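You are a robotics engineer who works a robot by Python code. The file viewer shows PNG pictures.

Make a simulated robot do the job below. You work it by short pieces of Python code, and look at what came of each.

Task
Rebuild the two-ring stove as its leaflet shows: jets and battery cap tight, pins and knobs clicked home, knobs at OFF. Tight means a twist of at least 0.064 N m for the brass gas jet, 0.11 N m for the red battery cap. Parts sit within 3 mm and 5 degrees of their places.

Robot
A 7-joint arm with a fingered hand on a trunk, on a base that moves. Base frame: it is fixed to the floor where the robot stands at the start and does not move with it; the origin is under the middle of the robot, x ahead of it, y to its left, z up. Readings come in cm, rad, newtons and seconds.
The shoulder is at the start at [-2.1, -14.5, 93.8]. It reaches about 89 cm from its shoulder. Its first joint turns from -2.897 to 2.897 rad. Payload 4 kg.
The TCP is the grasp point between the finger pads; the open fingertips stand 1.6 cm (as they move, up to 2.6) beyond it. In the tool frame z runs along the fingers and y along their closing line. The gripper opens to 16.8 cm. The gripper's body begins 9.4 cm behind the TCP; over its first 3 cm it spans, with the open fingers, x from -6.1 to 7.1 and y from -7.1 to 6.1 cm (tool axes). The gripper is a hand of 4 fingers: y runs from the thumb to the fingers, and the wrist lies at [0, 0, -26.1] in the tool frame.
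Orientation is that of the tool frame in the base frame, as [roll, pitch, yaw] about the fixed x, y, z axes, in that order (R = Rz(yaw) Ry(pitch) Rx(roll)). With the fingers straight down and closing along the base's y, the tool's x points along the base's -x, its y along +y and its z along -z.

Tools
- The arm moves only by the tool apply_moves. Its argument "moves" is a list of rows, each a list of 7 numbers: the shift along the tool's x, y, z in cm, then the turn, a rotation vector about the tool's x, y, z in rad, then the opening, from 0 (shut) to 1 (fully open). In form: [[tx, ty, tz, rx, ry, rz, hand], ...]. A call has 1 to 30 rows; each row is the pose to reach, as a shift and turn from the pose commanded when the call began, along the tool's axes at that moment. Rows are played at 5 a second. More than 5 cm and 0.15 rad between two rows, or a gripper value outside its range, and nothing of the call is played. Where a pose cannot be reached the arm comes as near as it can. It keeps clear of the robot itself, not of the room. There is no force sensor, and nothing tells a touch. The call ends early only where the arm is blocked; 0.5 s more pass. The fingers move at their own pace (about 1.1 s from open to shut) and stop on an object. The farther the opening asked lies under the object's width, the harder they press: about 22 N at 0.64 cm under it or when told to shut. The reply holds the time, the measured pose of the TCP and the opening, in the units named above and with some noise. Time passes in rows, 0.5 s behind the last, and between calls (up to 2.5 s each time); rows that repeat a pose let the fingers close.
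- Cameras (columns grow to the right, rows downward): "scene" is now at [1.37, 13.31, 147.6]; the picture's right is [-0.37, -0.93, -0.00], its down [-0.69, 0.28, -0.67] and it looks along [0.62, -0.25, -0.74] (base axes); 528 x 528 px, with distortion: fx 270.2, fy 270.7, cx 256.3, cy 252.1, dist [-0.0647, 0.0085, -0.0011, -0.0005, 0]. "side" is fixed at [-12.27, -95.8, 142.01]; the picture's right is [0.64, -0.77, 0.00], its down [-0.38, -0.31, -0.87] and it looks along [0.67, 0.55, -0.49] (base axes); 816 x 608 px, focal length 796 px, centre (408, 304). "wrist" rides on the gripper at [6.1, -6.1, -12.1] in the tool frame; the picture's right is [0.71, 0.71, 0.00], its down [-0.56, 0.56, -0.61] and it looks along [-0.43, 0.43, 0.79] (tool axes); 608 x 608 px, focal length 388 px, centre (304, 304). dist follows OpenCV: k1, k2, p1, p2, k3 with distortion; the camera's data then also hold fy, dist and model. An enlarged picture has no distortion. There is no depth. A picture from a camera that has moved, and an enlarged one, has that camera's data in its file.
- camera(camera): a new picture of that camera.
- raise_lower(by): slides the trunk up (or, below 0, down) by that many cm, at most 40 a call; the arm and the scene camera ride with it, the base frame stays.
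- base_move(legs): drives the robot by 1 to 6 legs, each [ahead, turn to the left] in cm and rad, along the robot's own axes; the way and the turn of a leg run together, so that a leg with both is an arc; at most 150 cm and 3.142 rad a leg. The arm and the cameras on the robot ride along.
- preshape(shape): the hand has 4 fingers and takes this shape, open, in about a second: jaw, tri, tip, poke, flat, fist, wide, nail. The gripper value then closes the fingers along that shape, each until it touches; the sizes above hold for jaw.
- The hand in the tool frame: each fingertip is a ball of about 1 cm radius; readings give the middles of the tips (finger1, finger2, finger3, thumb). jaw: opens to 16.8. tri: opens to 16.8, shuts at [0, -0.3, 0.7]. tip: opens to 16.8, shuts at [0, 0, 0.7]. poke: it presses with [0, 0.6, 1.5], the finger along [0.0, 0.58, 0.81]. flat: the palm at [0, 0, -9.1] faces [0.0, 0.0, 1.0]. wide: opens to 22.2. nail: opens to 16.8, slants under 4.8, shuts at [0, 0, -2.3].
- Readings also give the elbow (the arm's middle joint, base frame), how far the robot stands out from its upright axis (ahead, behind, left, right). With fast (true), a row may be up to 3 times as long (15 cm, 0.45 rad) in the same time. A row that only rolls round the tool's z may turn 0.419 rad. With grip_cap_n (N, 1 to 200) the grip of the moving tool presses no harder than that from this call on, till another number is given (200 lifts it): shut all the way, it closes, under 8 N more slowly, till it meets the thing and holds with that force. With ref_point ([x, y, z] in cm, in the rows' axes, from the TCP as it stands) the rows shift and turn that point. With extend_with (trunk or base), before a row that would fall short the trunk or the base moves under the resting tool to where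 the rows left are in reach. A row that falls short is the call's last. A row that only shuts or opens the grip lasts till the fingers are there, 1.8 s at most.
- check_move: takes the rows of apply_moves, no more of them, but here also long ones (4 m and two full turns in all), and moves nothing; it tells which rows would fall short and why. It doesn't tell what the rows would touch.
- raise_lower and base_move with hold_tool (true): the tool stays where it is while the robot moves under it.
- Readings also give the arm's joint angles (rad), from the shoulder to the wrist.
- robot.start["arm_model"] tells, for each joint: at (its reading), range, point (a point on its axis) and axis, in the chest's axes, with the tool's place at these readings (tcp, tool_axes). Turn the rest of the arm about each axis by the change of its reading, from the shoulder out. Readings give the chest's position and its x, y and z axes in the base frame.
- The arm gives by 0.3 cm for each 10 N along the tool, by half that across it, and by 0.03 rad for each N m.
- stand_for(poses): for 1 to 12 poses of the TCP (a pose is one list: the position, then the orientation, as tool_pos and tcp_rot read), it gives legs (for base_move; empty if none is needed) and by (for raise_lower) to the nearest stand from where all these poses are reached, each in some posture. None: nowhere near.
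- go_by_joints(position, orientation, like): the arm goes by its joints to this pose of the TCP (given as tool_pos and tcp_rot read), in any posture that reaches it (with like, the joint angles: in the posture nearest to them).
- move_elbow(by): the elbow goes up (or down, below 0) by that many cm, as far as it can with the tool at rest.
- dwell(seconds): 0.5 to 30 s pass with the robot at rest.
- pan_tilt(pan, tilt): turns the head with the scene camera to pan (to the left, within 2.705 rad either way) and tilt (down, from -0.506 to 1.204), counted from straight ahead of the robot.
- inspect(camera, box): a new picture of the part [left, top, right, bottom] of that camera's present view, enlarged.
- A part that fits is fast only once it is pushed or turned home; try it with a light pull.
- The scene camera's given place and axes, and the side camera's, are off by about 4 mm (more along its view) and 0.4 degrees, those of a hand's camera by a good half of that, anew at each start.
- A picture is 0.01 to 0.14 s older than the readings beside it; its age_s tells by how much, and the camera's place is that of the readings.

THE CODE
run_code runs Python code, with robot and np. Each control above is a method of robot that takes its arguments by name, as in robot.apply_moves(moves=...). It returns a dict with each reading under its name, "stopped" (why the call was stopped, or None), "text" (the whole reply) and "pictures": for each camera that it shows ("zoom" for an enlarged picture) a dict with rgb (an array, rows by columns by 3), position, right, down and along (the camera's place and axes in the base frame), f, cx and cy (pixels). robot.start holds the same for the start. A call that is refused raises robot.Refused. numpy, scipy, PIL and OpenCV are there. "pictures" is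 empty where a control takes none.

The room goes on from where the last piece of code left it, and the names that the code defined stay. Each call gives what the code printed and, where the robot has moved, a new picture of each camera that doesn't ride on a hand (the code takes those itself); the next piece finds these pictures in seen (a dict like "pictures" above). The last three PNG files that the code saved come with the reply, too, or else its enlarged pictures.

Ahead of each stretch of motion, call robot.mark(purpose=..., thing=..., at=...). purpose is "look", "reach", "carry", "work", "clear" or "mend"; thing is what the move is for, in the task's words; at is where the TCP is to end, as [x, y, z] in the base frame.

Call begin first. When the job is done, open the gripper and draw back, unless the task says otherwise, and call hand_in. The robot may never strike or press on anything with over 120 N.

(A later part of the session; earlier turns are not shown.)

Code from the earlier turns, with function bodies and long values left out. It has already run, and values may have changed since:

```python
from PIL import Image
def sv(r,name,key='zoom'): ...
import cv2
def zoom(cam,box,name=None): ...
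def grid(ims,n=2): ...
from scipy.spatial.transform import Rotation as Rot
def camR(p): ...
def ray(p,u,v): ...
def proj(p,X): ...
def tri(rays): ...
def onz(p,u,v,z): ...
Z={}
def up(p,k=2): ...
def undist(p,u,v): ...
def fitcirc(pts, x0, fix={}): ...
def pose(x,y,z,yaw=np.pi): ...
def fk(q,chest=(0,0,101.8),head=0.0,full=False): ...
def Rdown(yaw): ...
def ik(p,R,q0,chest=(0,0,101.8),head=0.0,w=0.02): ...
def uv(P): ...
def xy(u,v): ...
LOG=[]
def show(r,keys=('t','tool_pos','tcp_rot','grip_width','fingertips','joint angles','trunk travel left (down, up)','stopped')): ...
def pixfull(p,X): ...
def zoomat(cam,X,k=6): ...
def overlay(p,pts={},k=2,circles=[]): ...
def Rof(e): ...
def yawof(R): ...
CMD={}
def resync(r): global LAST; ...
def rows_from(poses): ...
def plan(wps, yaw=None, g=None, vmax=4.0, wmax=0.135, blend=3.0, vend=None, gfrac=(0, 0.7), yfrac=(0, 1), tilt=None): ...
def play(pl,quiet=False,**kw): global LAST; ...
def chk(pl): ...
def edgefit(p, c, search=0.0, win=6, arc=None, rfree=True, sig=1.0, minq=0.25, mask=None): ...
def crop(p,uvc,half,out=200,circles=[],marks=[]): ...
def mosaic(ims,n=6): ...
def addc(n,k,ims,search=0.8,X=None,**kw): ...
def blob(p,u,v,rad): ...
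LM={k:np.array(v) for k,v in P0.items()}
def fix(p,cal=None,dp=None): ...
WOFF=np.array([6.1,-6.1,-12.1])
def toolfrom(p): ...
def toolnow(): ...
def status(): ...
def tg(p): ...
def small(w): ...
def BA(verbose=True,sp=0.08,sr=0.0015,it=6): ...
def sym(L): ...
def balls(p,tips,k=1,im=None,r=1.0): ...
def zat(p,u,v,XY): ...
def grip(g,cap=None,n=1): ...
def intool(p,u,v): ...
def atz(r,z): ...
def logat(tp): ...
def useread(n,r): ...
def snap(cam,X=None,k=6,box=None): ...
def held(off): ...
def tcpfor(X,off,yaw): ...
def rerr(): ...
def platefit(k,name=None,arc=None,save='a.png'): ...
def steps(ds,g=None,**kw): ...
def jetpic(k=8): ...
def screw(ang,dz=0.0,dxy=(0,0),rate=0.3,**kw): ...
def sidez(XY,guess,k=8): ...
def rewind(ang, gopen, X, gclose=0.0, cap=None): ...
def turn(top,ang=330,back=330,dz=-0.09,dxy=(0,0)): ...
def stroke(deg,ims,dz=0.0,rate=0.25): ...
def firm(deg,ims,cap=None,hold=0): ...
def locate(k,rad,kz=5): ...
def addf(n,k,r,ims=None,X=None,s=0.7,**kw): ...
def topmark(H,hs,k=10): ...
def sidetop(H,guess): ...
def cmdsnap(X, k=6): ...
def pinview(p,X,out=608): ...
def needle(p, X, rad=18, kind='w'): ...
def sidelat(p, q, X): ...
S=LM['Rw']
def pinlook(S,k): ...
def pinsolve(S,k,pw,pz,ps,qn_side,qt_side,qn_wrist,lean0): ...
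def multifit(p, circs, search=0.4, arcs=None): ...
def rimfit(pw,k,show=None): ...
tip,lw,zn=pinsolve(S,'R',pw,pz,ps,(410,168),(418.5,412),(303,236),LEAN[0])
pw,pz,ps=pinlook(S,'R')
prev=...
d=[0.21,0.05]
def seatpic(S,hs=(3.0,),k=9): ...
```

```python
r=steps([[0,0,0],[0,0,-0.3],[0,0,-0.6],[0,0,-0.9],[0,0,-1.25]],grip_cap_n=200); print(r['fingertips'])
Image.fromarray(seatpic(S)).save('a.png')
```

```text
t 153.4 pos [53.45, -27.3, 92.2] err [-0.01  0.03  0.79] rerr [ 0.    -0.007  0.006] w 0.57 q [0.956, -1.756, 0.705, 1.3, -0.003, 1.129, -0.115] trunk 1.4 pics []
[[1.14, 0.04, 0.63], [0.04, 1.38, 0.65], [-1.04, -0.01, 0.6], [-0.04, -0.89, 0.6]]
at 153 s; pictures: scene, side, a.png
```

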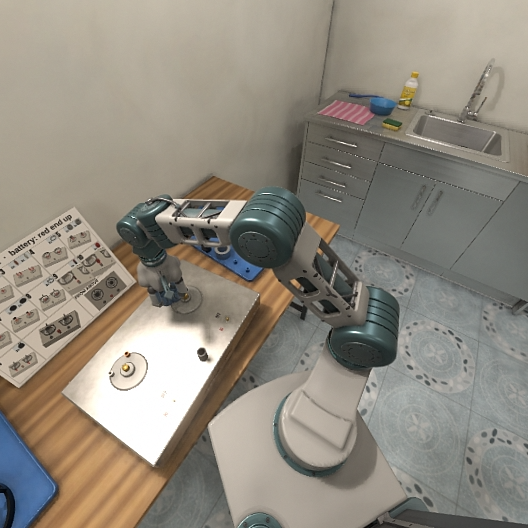

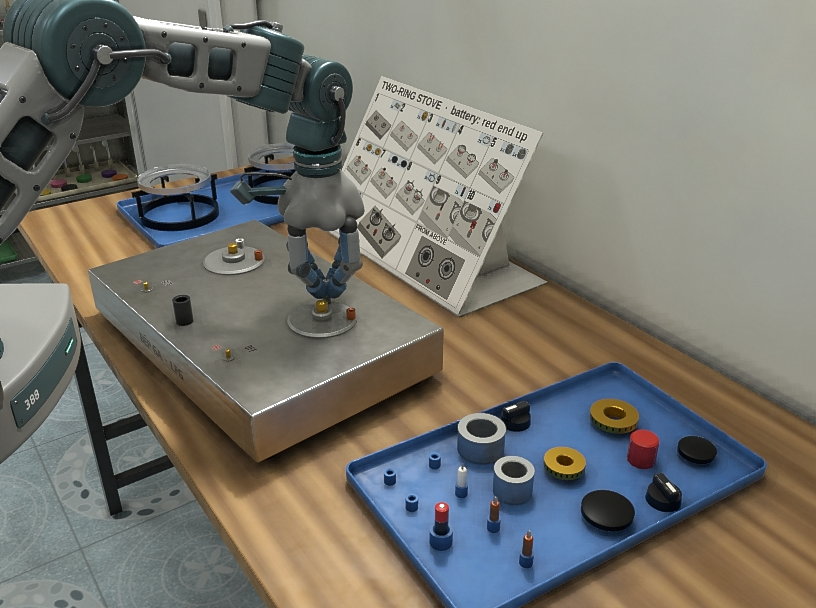

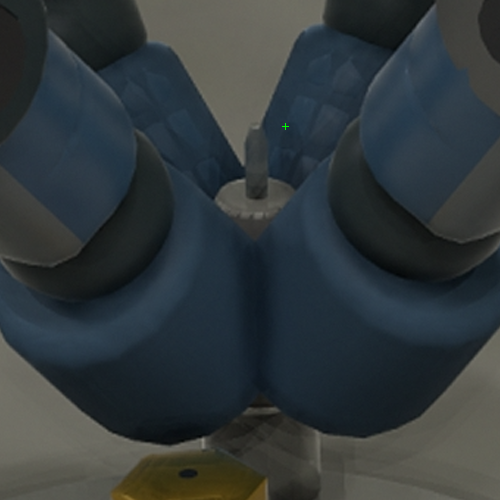

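```python
r=steps([[0,0,0.35],[0,0,0.7],[0,0,0.7],[0,0,0.95],[0,0,1.25]],grip_cap_n=2); print(r['fingertips'])
Image.fromarray(seatpic(S)).save('a.png')
```

```text
t 154.9 pos [53.44, -27.41, 92.47] err [-0.02 -0.08 -0.19] rerr [ 0.    -0.002  0.005] w 0.49 q [0.972, -1.772, 0.705, 1.276, -0.002, 1.157, -0.115] trunk 1.4 pics []
[[1.37, -0.03, 0.69], [-0.03, 1.4, 0.62], [-1.24, 0.01, 0.63], [-0.05, -1.1, 0.7]]
at 155 s; pictures: scene, side, a.png
```

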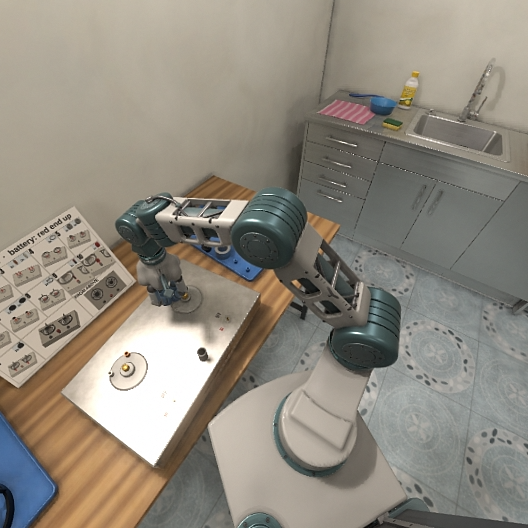

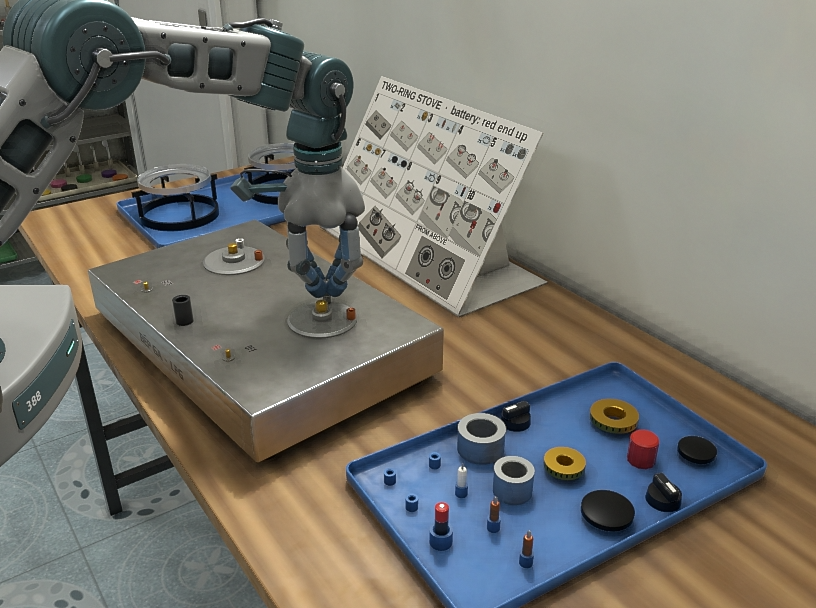

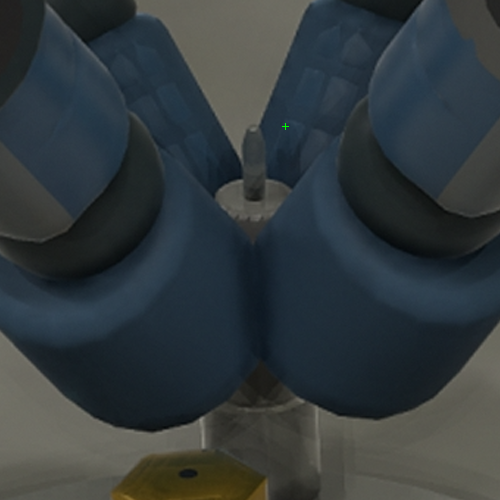

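```python
GC=np.array([0.03,0.14,0.0]); BIAS=np.array([0.0,0.04,0.05])
def reachpin(k,thing,lift=5.5):
    X=LM[k]; y=np.radians(180); T=tcpfor([X[0],X[1],83.92],GC,y)-BIAS*[1,1,0]
    robot.mark(purpose='clear',thing=thing,at=list(np.round(CMD['p']+[0,0,lift],1))); r=play(([(CMD['p'],CMD['R'],0.135)],CMD['yaw']),quiet=True,grip_cap_n=12)
    robot.mark(purpose='reach',thing=thing,at=list(np.round(T,1)))
    r=play(plan([CMD['p']+[0,0,lift],[T[0]+0.5,T[1]+2,96.5],[T[0],T[1],92],T],yaw=y,g=0.14,blend=4,yfrac=(0.08,0.85),wmax=0.148))
    return seepin(k)
def seepin(k):
    X=LM[k]; p=cmdsnap(X-[0,0,0.8],6); cs=[[X[0],X[1],X[2]-0.97,0.49],[X[0],X[1],X[2]-0.82,0.33]]
    off=multifit(p,cs,search=0.35); t=CMD['R'].T@(X+np.r_[off,0]-CMD['p']); print('pin in tool',t,'off',off)
    Image.fromarray(overlay(fix(p),{'':X+np.r_[off,0]},1,[[c[0]+off[0],c[1]+off[1],c[2],c[3]] for c in cs])).save('a.png'); return t
t=reachpin('w2','white pin')
```

```text
t 159.6 pos [42.74, -58.27, 83.94] err [-0.06  0.04  0.02] rerr [0.002 0.002 0.003] w 2.29 q [1.054, -1.187, 1.04, 0.991, 0.0, 1.11, -2.32] trunk 1.4 pics []
pin in tool [ 0.015  0.155 -1.046] off [ 0.015 -0.025]
at 160 s; pictures: scene, side, a.png
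```

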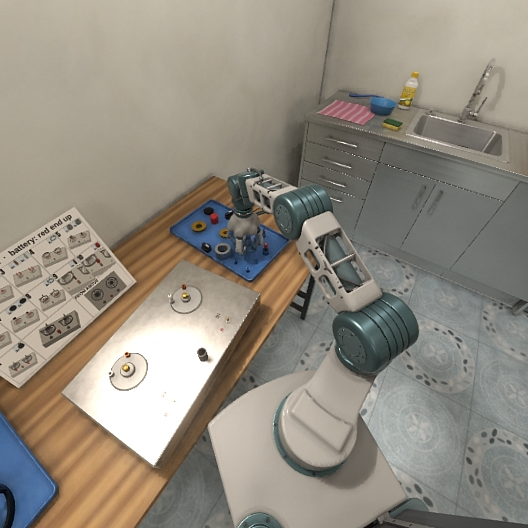

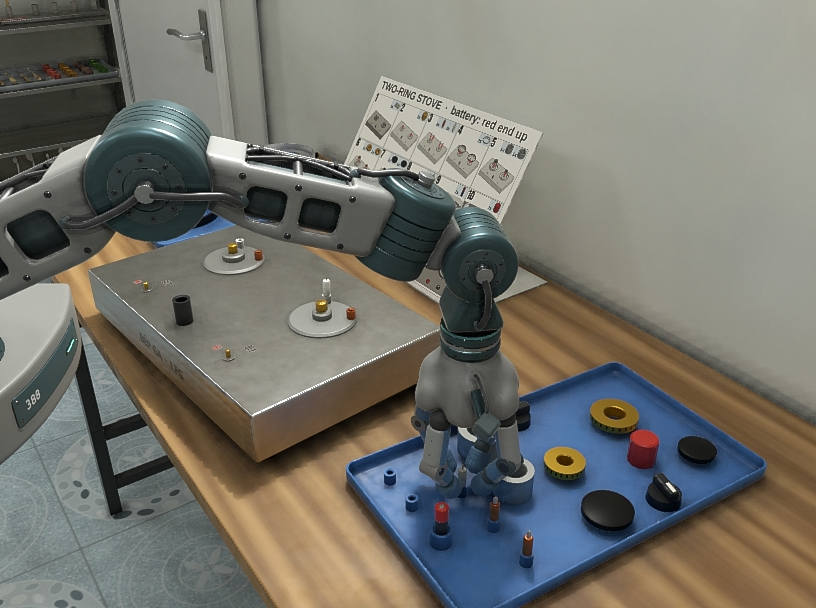

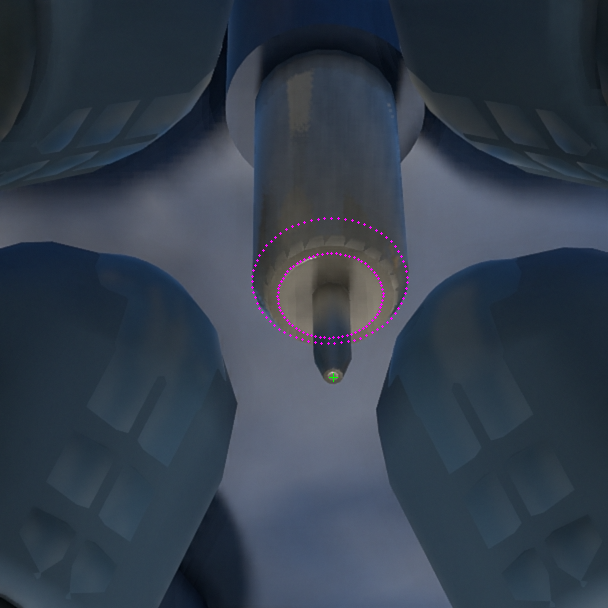

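```python
def carrypin(k,thing,yawdeg):
    global S
    S=LM[k]; y=np.radians(yawdeg); r=grip(0,12)
    T=tcpfor(S+[0,0,0.55],np.array([0.02,0.14,3.05]),y)-BIAS
    robot.mark(purpose='carry',thing=thing,at=list(np.round(T,1)))
    r=play(plan([CMD['p']+[0,0,15.5],[T[0],T[1],99.4],T],yaw=y,blend=4,yfrac=(0.15,0.9)))
    return pinlook2(k)
def pinlook2(k):
    pw=snap('wrist',box=[100,70,510,330]); pz=snap('wrist',box=[274,270,344,340]); ps=snap('side',S+[0,0,2.3],9)
    for p in (pw,pz): p['tp']=CMD['p'].copy(); p['position']=p['tp']+p['tR']@WOFF
    off=rimfit(pw,k[0]); C=LM[k[0]+'p']+np.r_[off,0]
    a=overlay(fix(pw),{'S':S+np.r_[off,0],'j':LM[k[0]+'h']+np.r_[off,1.34]},1,[[*C,4.25],[C[0],C[1],C[2]-0.3,4.6]])
    Image.fromarray(np.hstack([overlay(fix(ps),{'S':S},1)[:,:600],pz['rgb'][:,:600],a[:,104:504]])).save('a.png'); return pw,pz,ps,off
pw,pz,ps,off=carrypin('Lw','white pin',97)
```

```text
t 160.8 pos [42.75, -58.25, 83.95] err [-0.05  0.06  0.03] rerr [0.002 0.002 0.003] w 0.42 q [1.056, -1.189, 1.038, 0.993, 0.0, 1.108, -2.318] trunk 1.4 pics []
tips [[1.18, 0.03, 0.7], [-0.02, 1.28, 0.68], [-1.26, 0.05, 0.65], [0.03, -1.11, 0.66]]
t 165.5 pos [57.14, -4.74, 93.99] err [-0.09 -0.02  0.08] rerr [ 0.002  0.003 -0.001] w 0.43 q [0.611, -1.894, 0.778, 1.105, -0.003, 1.26, 0.288] trunk 1.4 pics []
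rim off [0.055 0.105]
at 165 s; pictures: scene, side, a.png
```

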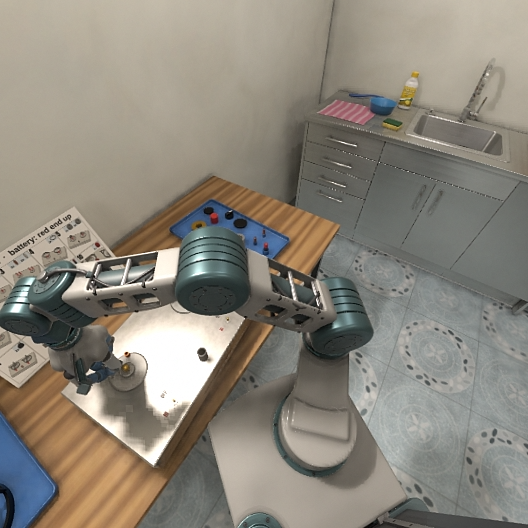

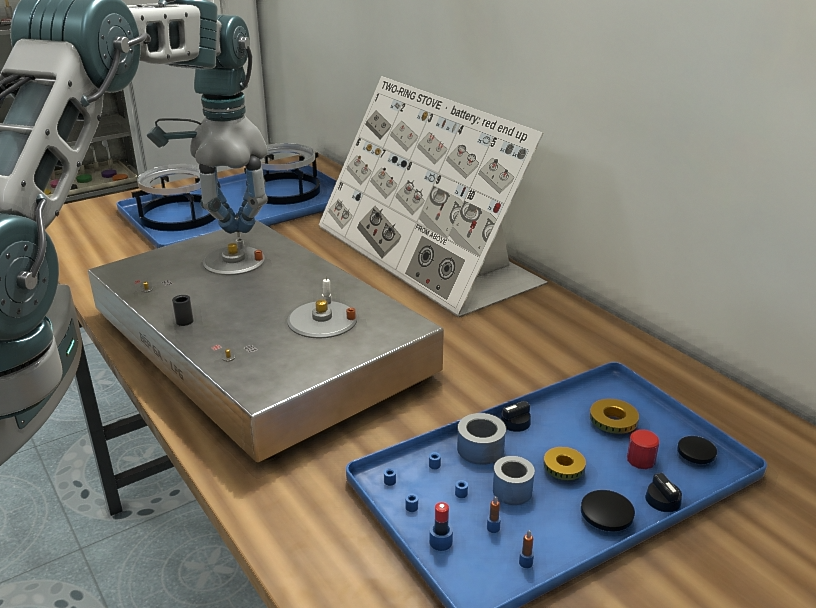

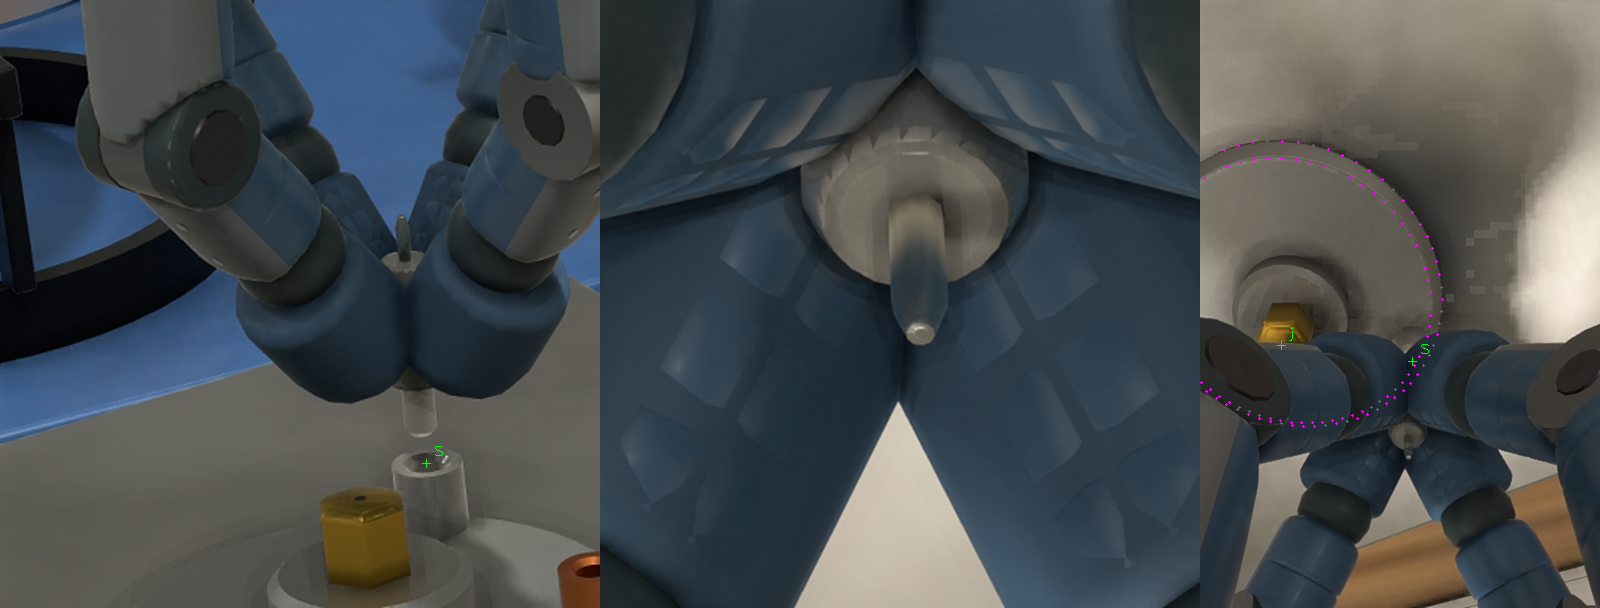

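```python
def pinsolve2(qn_side,qt_side,qn_w,qb_w,nl=0.8):
    a=sidelat(ps,qn_side,S); b=sidelat(ps,qt_side,S); rt=b[1]; pf=fix(pz); sh=np.r_[off,0]
    zn=a[2]
    for i in range(3):
        N=onz(pf,*qn_w,zn)-sh; B=onz(pf,*qb_w,zn-nl)-sh; wr=np.array(pf['right']); wr[2]=0; wr/=np.linalg.norm(wr)
        n=np.linalg.solve(np.array([rt[:2],wr[:2]]),[a[0],np.dot(N-S,wr)]); zn=zat(fix(ps),*qn_side,S[:2]+n)
    lean=np.linalg.solve(np.array([rt[:2],wr[:2]]),[(b[0]-a[0])/4.0,np.dot(B-N,wr)/nl]); tip=n+4*lean
    print('needle',n,'lean',lean,'tip',tip,'needle height',zn-S[2],'arm err',-off,'tip if arm err=bias',tip+off+BIAS[:2]); return tip,zn-S[2]
tip,zn=pinsolve2((401.5,214),(421,437),(321,332),(316,212))
```

```text
needle [-0.081 -0.181] lean [-0.026  0.004] tip [-0.185 -0.163] needle height 4.702046816792802 arm err [-0.055 -0.105] tip if arm err=bias [-0.13  -0.018]
at 165 s; pictures: none, as the robot has not moved
```

```python
def insertpin(thing,w=0.7):
    d=-(tip+w*(off+BIAS[:2])); h=zn-4.05; print('shift',d)
    robot.mark(purpose='work',thing=thing,at=list(np.round(CMD['p']+[d[0],d[1],-h-1.05],1)))
    r=steps([[d[0],d[1],-(h-0.25)*0.6],[d[0],d[1],-(h-0.25)],[d[0],d[1],-h],[d[0],d[1],-h-0.25],[d[0],d[1],-h-0.5]])
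    Image.fromarray(seatpic(S,(3.0,3.55))).save('a.png')
insertpin('white pin')
```

```text
shift [0.147 0.062]
t 167.0 pos [57.41, -4.59, 93.02] err [0.04 0.07 0.26] rerr [ 0.002  0.001 -0.001] w 0.42 q [0.609, -1.894, 0.794, 1.11, -0.003, 1.237, 0.29] trunk 1.4 pics []
at 167 s; pictures: scene, side, a.png
```

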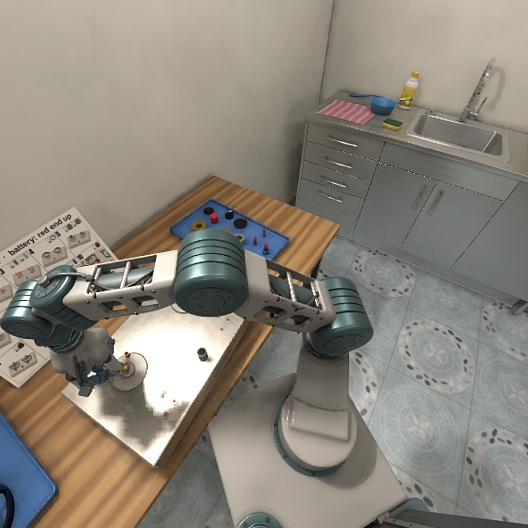

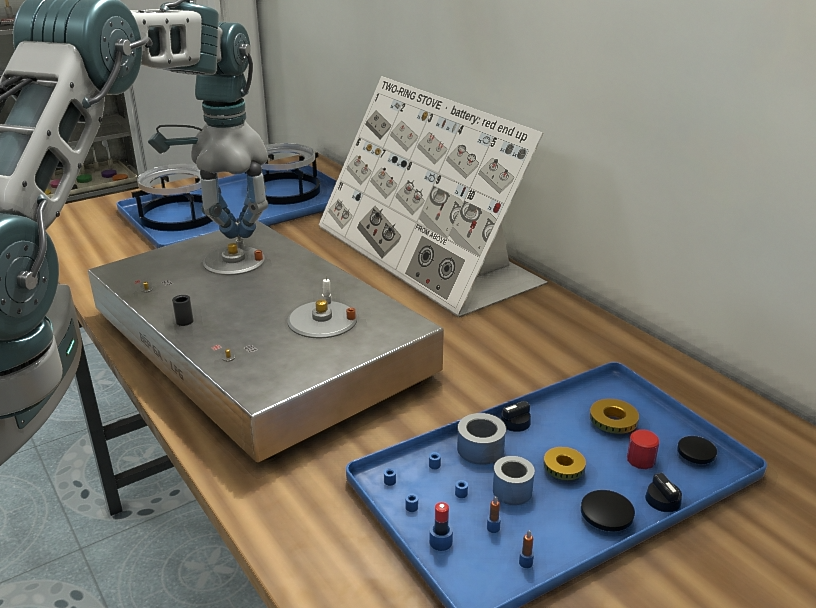

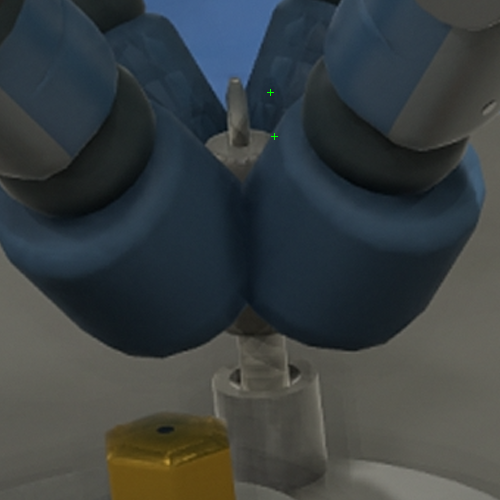

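```python
def presspin(d=1.25):
    r=steps([[0,0,0],[0,0,-0.25*d],[0,0,-0.5*d],[0,0,-0.75*d],[0,0,-d]],grip_cap_n=200); a=seatpic(S)
    r=steps([[0,0,0.35],[0,0,0.7],[0,0,0.7],[0,0,0.95],[0,0,1.2]],grip_cap_n=2); Image.fromarray(np.hstack([a,seatpic(S)])).save('a.png')
presspin(1.22)
```

```text
t 168.3 pos [57.38, -4.57, 92.1] err [0.01 0.09 0.56] rerr [ 0.003 -0.004  0.   ] w 0.52 q [0.616, -1.899, 0.805, 1.122, -0.003, 1.21, 0.288] trunk 1.4 pics []
t 169.8 pos [57.32, -4.7, 92.67] err [-0.05 -0.04 -0.07] rerr [0.002 0.002 0.   ] w 0.34 q [0.606, -1.888, 0.796, 1.121, -0.005, 1.225, 0.288] trunk 1.4 pics []
at 170 s; pictures: scene, side, a.png
```

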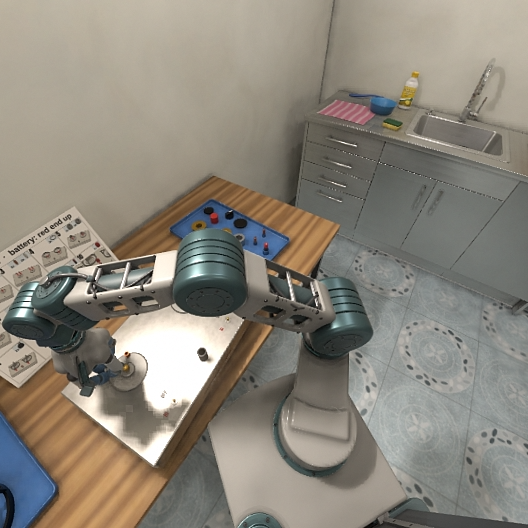

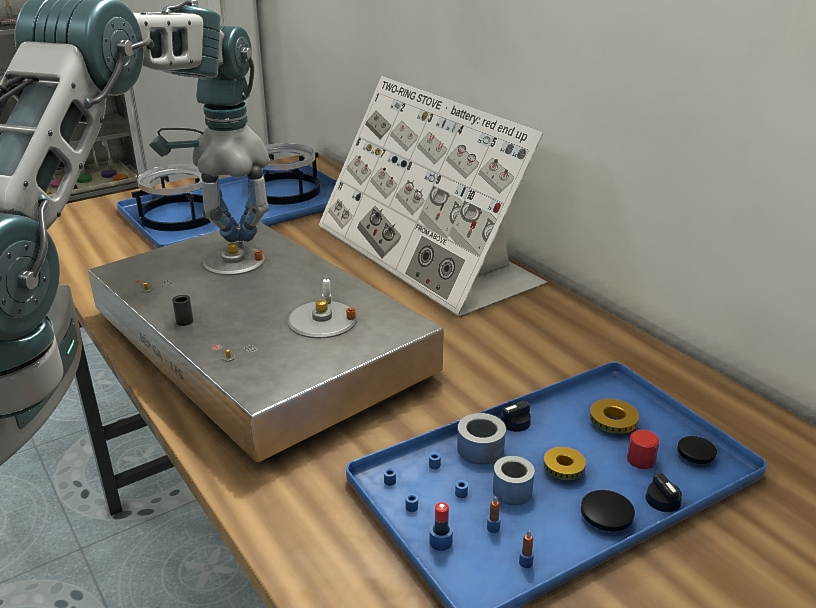

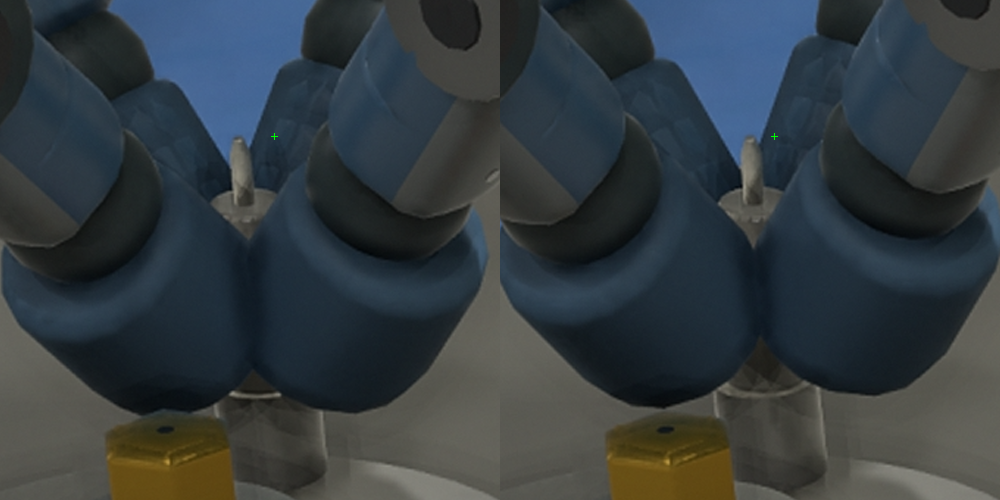

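```python
t=reachpin('o1','orange pin')
def standpic(k):
    S=LM[k]; ps=snap('side',S+[0,0,1.5],9); pf=fix(ps); return crop(ps,proj(pf,S+[0,0,1.4]),150,400,marks=[proj(pf,S+[0,0,3.0]),proj(pf,S+[0,0,3.3])])
a=np.array(Image.open('a.png').resize((400,400))); Image.fromarray(np.hstack([a,standpic('Lw'),standpic('Rw')])).save('a.png')
```

```text
t 175.6 pos [40.91, -63.73, 83.94] err [0.13 0.22 0.02] rerr [-0.001  0.002  0.004] w 2.16 q [0.96, -0.979, 1.117, 0.85, 0.0, 1.176, -2.431] trunk 1.4 pics []
pin in tool [ 0.17  -0.01  -1.033] off [-0.14 -0.19]
at 176 s; pictures: scene, side, a.png
```

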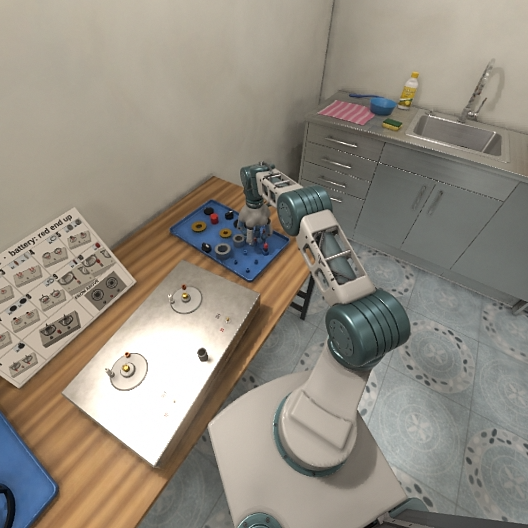

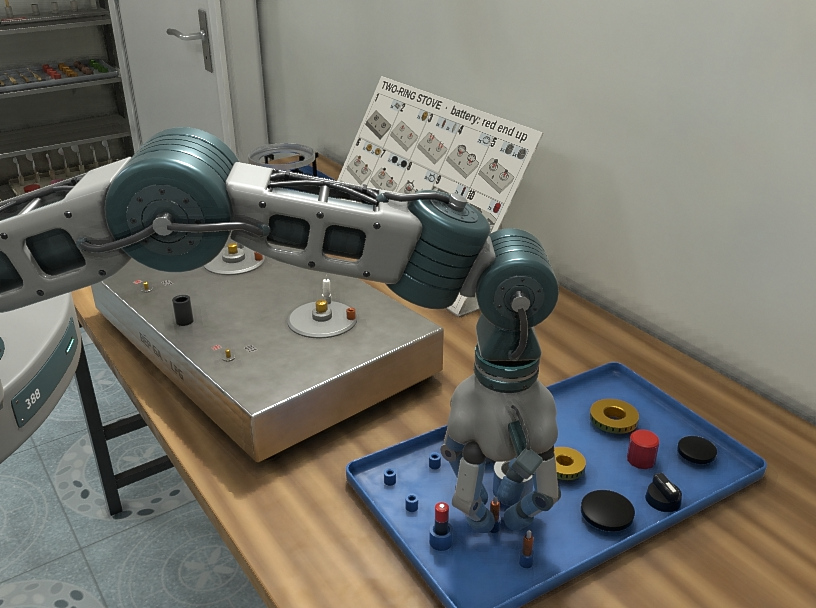

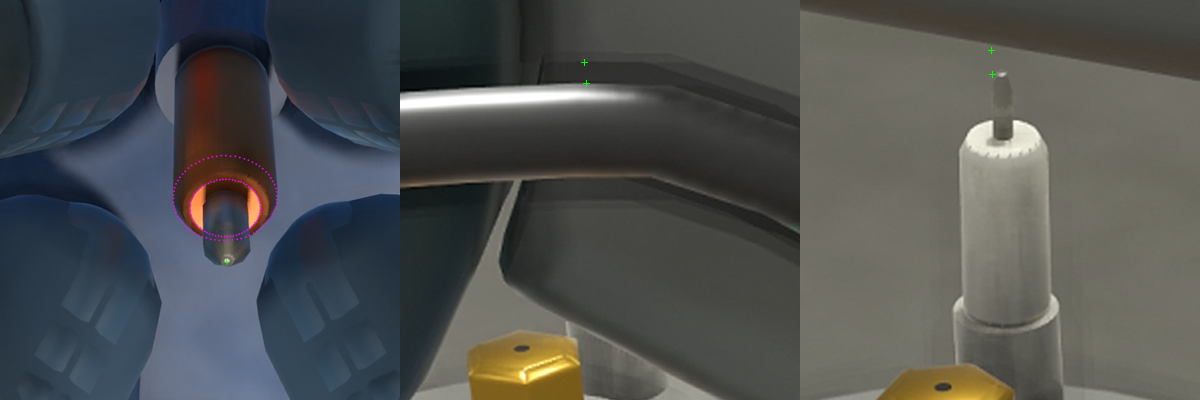

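```python
def nudge(k,t,gain=0.55):
    d=CMD['R']@np.r_[(t-GC)[:2],0]*gain; r=steps([d]); return seepin(k)
t=nudge('o1',t)
if np.linalg.norm((t-GC)[:2])<0.12: pw,pz,ps,off=carrypin('Ro','orange pin',92)
```

```text
t 176.4 pos [40.73, -63.94, 84.01] err [0.03 0.09 0.09] rerr [-0.001  0.002  0.002] w 2.16 q [0.96, -0.976, 1.117, 0.85, 0.0, 1.175, -2.433] trunk 1.4 pics []
pin in tool [ 0.053  0.112 -1.033] off [-0.1  -0.15]
t 177.8 pos [40.7, -63.93, 83.97] err [-0.    0.1   0.05] rerr [-0.001  0.002  0.002] w 0.34 q [0.96, -0.976, 1.117, 0.85, 0.0, 1.176, -2.433] trunk 1.4 pics []
tips [[1.1, -0.04, 0.66], [0.03, 1.22, 0.67], [-1.31, -0.01, 0.67], [-0.06, -1.09, 0.66]]
t 181.9 pos [52.36, -32.68, 93.95] err [-0.08  0.    0.05] rerr [ 0.003  0.001 -0.001] w 0.43 q [0.923, -1.606, 0.646, 1.321, -0.007, 1.175, -0.22] trunk 1.4 pics []
rim off [0.035 0.06 ]
at 182 s; pictures: scene, side, a.png
```

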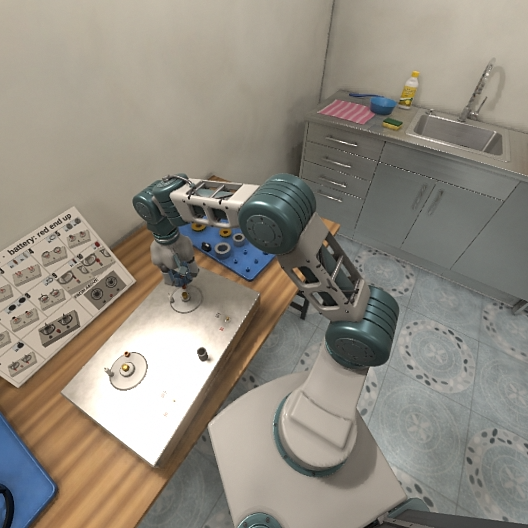

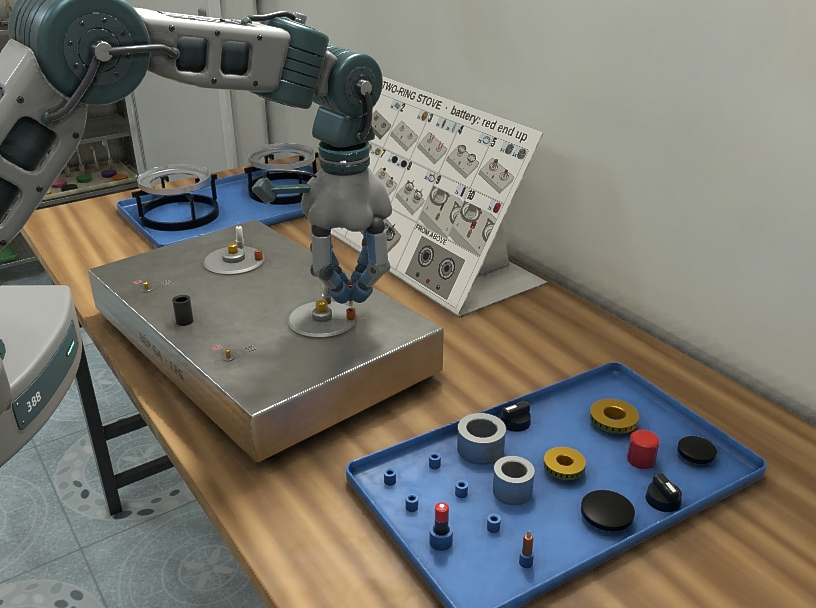

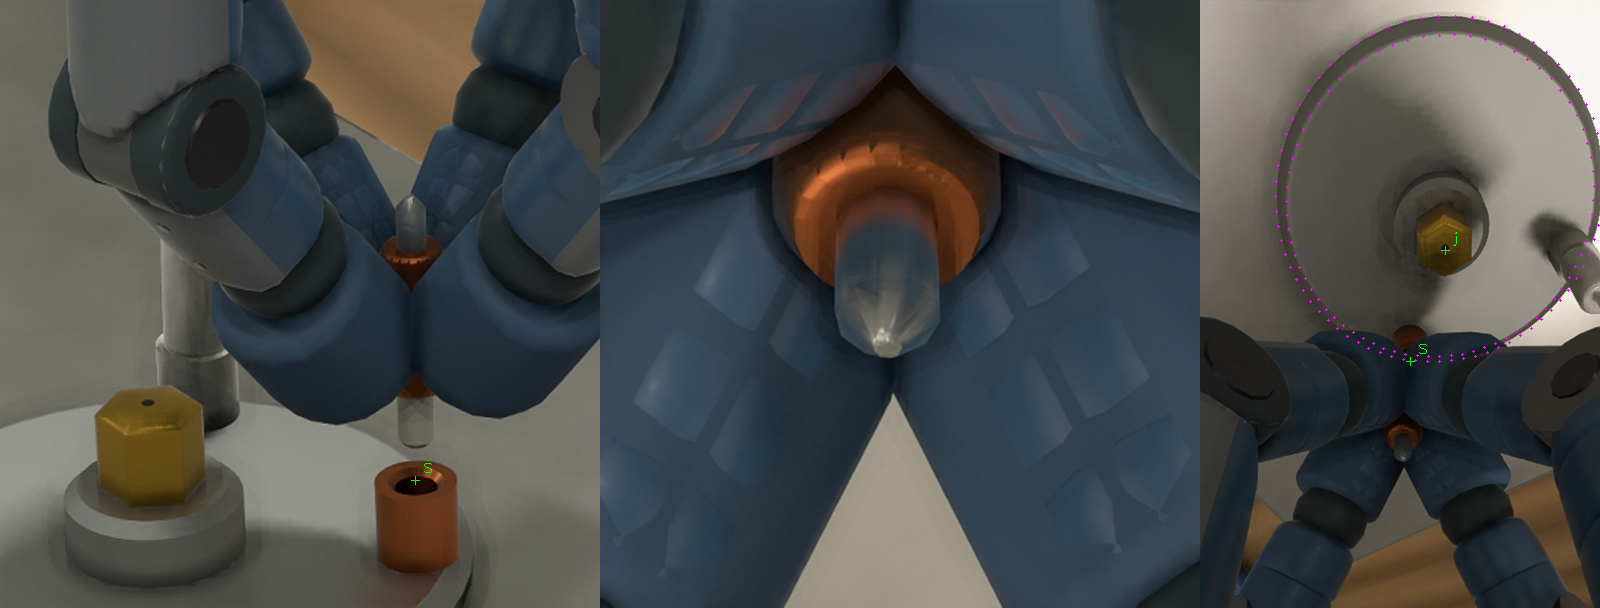

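```python
tip,zn=pinsolve2((411,196),(416.5,447),(286,342),(286.3,218),nl=0.85)
pv=cmdsnap(LM['Rw']+[0,0,2],5); pv['position']=pv['position']-np.r_[off,0]; Z['wRw']=pv
im=overlay(fix(pv),{'tip':LM['Rw']+[0,0,3.0]},1,[[*LM['Rw'],0.6],[*LM['Rw'][:2],LM['Rw'][2]+2.05,0.49]])
Lw=standpic('Lw')
insertpin('orange pin')
Image.fromarray(np.hstack([np.array(Image.open('a.png')),cv2.resize(im,(500,500)),cv2.resize(Lw,(500,500))])).save('a.png')
```

```text
needle [-0.136 -0.265] lean [-0.004  0.017] tip [-0.152 -0.197] needle height 4.776902245233714 arm err [-0.035 -0.06 ] tip if arm err=bias [-0.117 -0.097]
shift [0.128 0.127]
t 183.3 pos [52.47, -32.5, 92.86] err [-0.1   0.05  0.19] rerr [ 0.003  0.001 -0.001] w 0.43 q [0.922, -1.609, 0.663, 1.332, -0.007, 1.147, -0.215] trunk 1.4 pics []
at 183 s; pictures: scene, side, a.png
```

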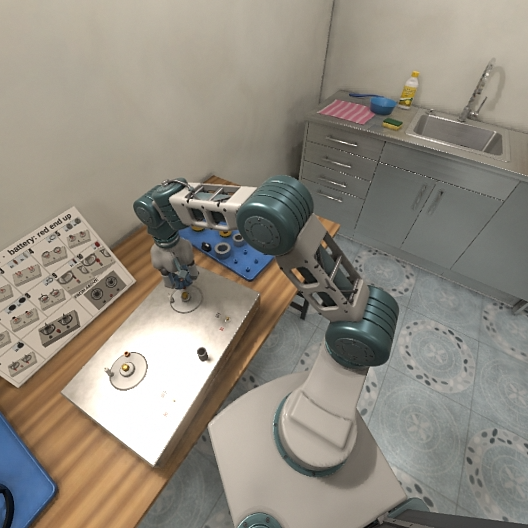

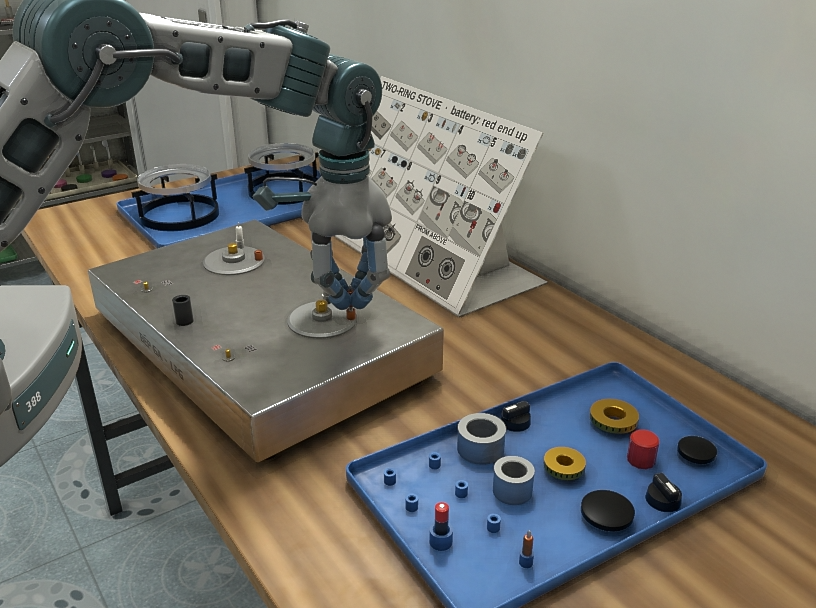

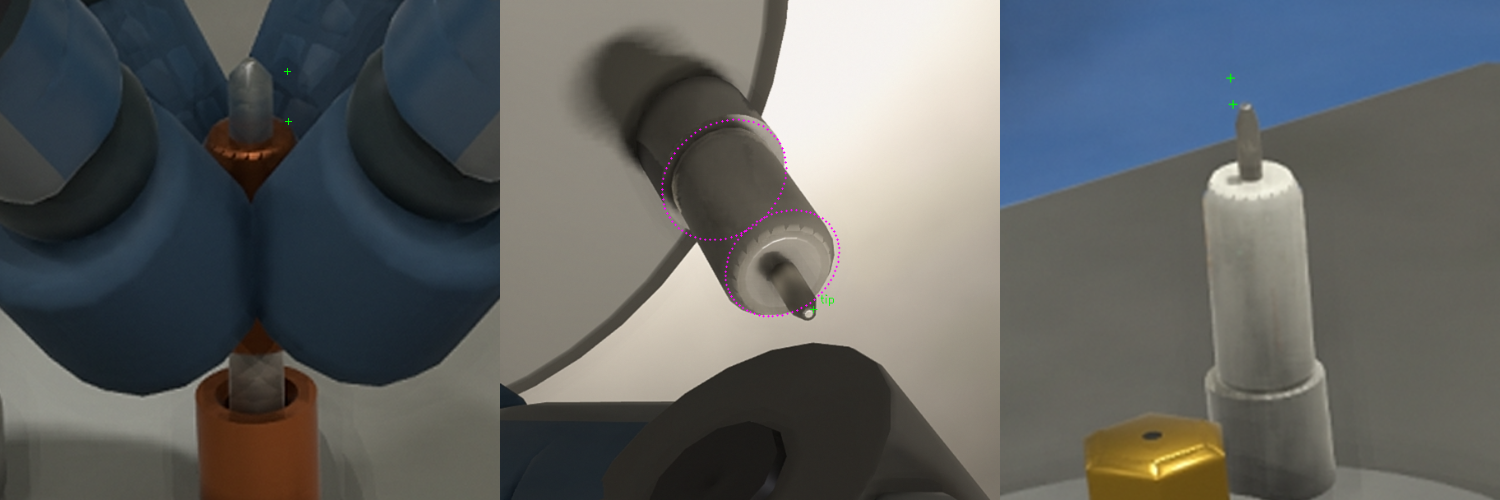

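```python
presspin(1.3)
```

```text
t 184.5 pos [52.54, -32.48, 92.18] err [-0.03  0.07  0.81] rerr [ 0.003 -0.004 -0.002] w 0.53 q [0.925, -1.614, 0.675, 1.344, -0.005, 1.119, -0.215] trunk 1.4 pics []
t 186.0 pos [52.5, -32.5, 92.36] err [-0.07  0.05 -0.21] rerr [ 0.003  0.001 -0.002] w 0.32 q [0.92, -1.607, 0.667, 1.344, -0.007, 1.133, -0.215] trunk 1.4 pics []
at 186 s; pictures: scene, side, a.png
```

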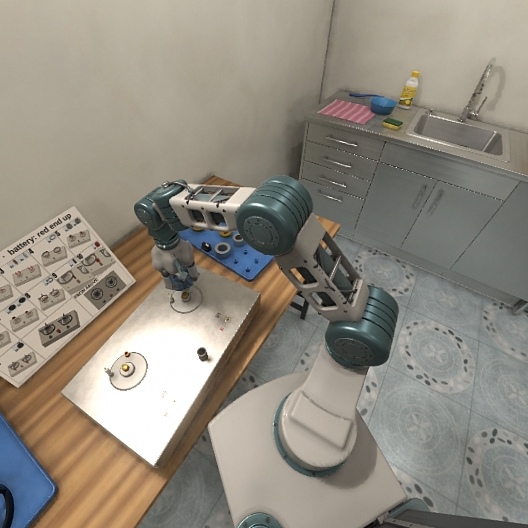

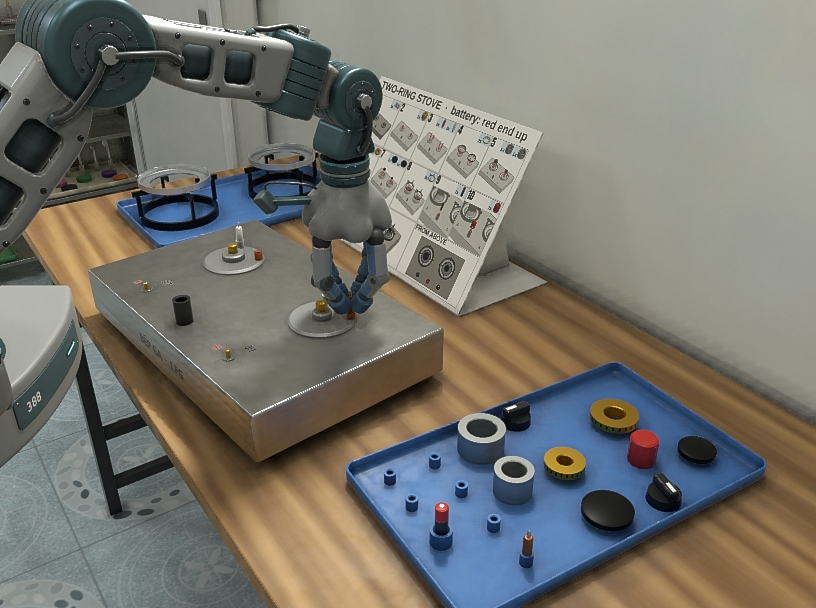

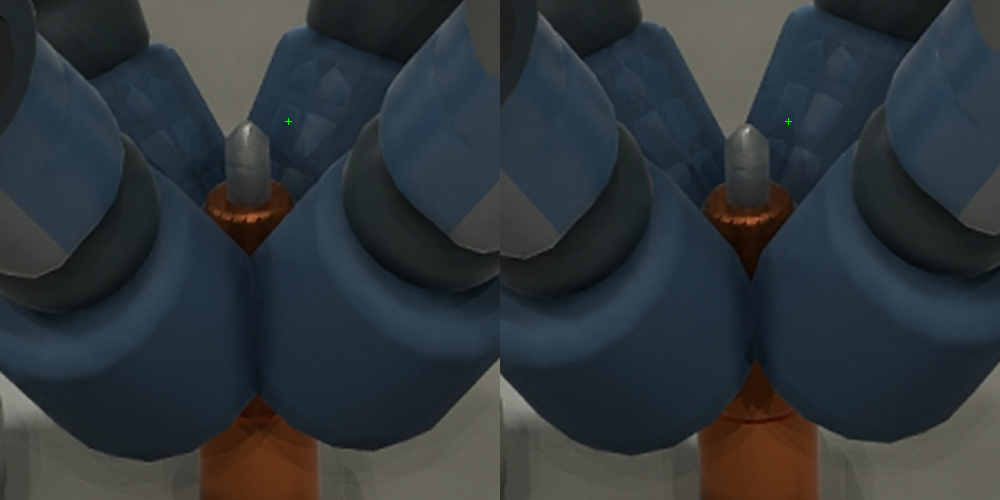

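```python
t=reachpin('o2','orange pin')
if np.linalg.norm((t-GC)[:2])>=0.12: t=nudge('o2',t)
if np.linalg.norm((t-GC)[:2])<0.12: pw,pz,ps,off=carrypin('Lo','orange pin',97)
```

```text
t 190.8 pos [39.14, -68.98, 84.04] err [0.2  0.16 0.12] rerr [ 0.002 -0.003 -0.003] w 2.13 q [0.799, -0.696, 1.192, 0.688, -0.012, 1.26, -2.534] trunk 1.4 pics []
pin in tool [ 0.28   0.075 -1.021] off [-0.25  -0.105]
t 191.2 pos [38.95, -69.11, 83.95] err [0.15 0.07 0.03] rerr [ 0.002 -0.003 -0.003] w 2.13 q [0.803, -0.696, 1.192, 0.689, -0.012, 1.258, -2.536] trunk 1.4 pics []
pin in tool [ 0.192  0.116 -1.021] off [-0.3 -0.1]
at 191 s; pictures: scene, side, a.png
```

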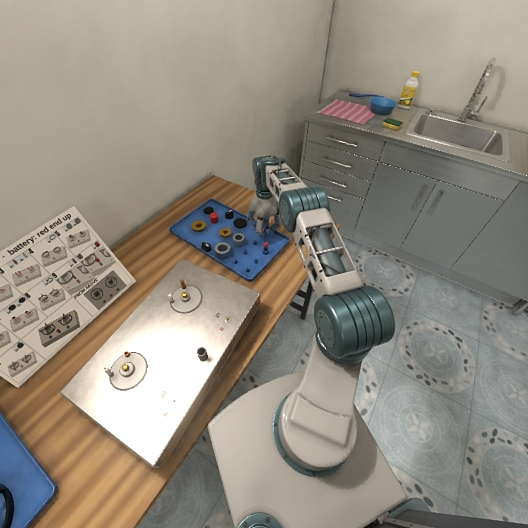

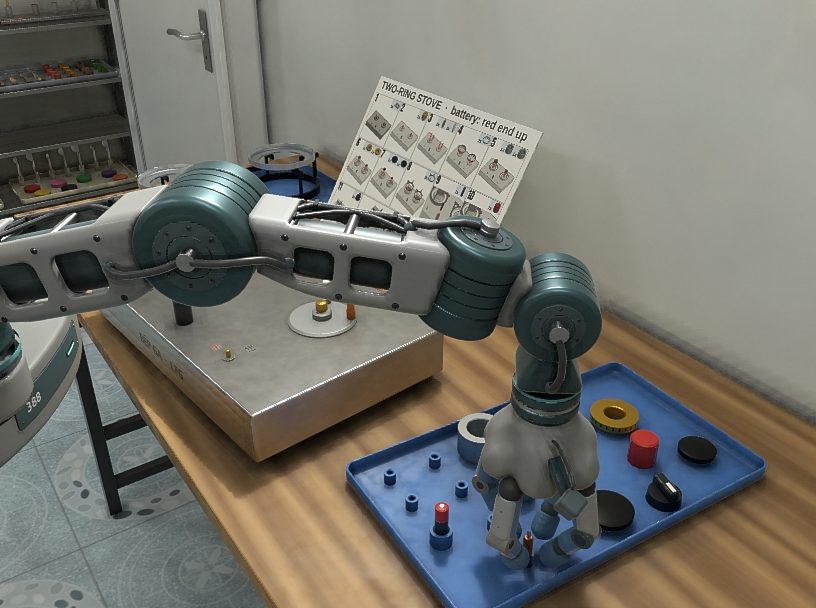

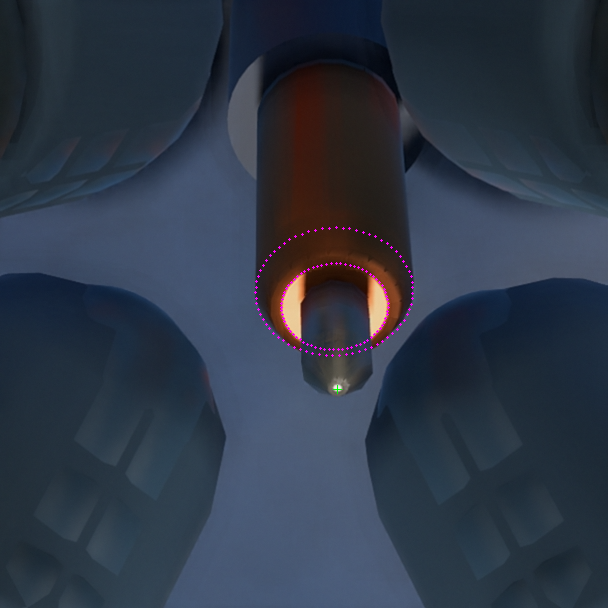

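```python
t=nudge('o2',t,1.0)
if np.linalg.norm((t-GC)[:2])<0.14: pw,pz,ps,off=carrypin('Lo','orange pin',97)
```

```text
t 191.7 pos [38.77, -69.14, 83.99] err [0.13 0.06 0.07] rerr [ 0.002 -0.003 -0.003] w 2.13 q [0.806, -0.698, 1.19, 0.693, -0.012, 1.257, -2.539] trunk 1.4 pics []
pin in tool [-0.055  0.215 -1.021] off [-0.215 -0.025]
t 193.2 pos [38.79, -69.11, 83.97] err [0.15 0.09 0.05] rerr [ 0.002 -0.003 -0.003] w 0.45 q [0.806, -0.698, 1.19, 0.693, -0.012, 1.258, -2.539] trunk 1.4 pics []
tips [[1.29, 0.04, 0.76], [-0.04, 1.28, 0.65], [-1.14, -0.05, 0.71], [0.01, -0.98, 0.55]]
t 198.3 pos [56.05, -10.18, 94.17] err [-0.24 -0.1   0.26] rerr [ 0.001 -0.002  0.   ] w 0.46 q [0.347, -1.541, 0.476, 1.6, -0.002, 1.063, 0.194] trunk 1.4 pics []
rim off [0.14  0.205]
at 198 s; pictures: scene, side, a.png
```

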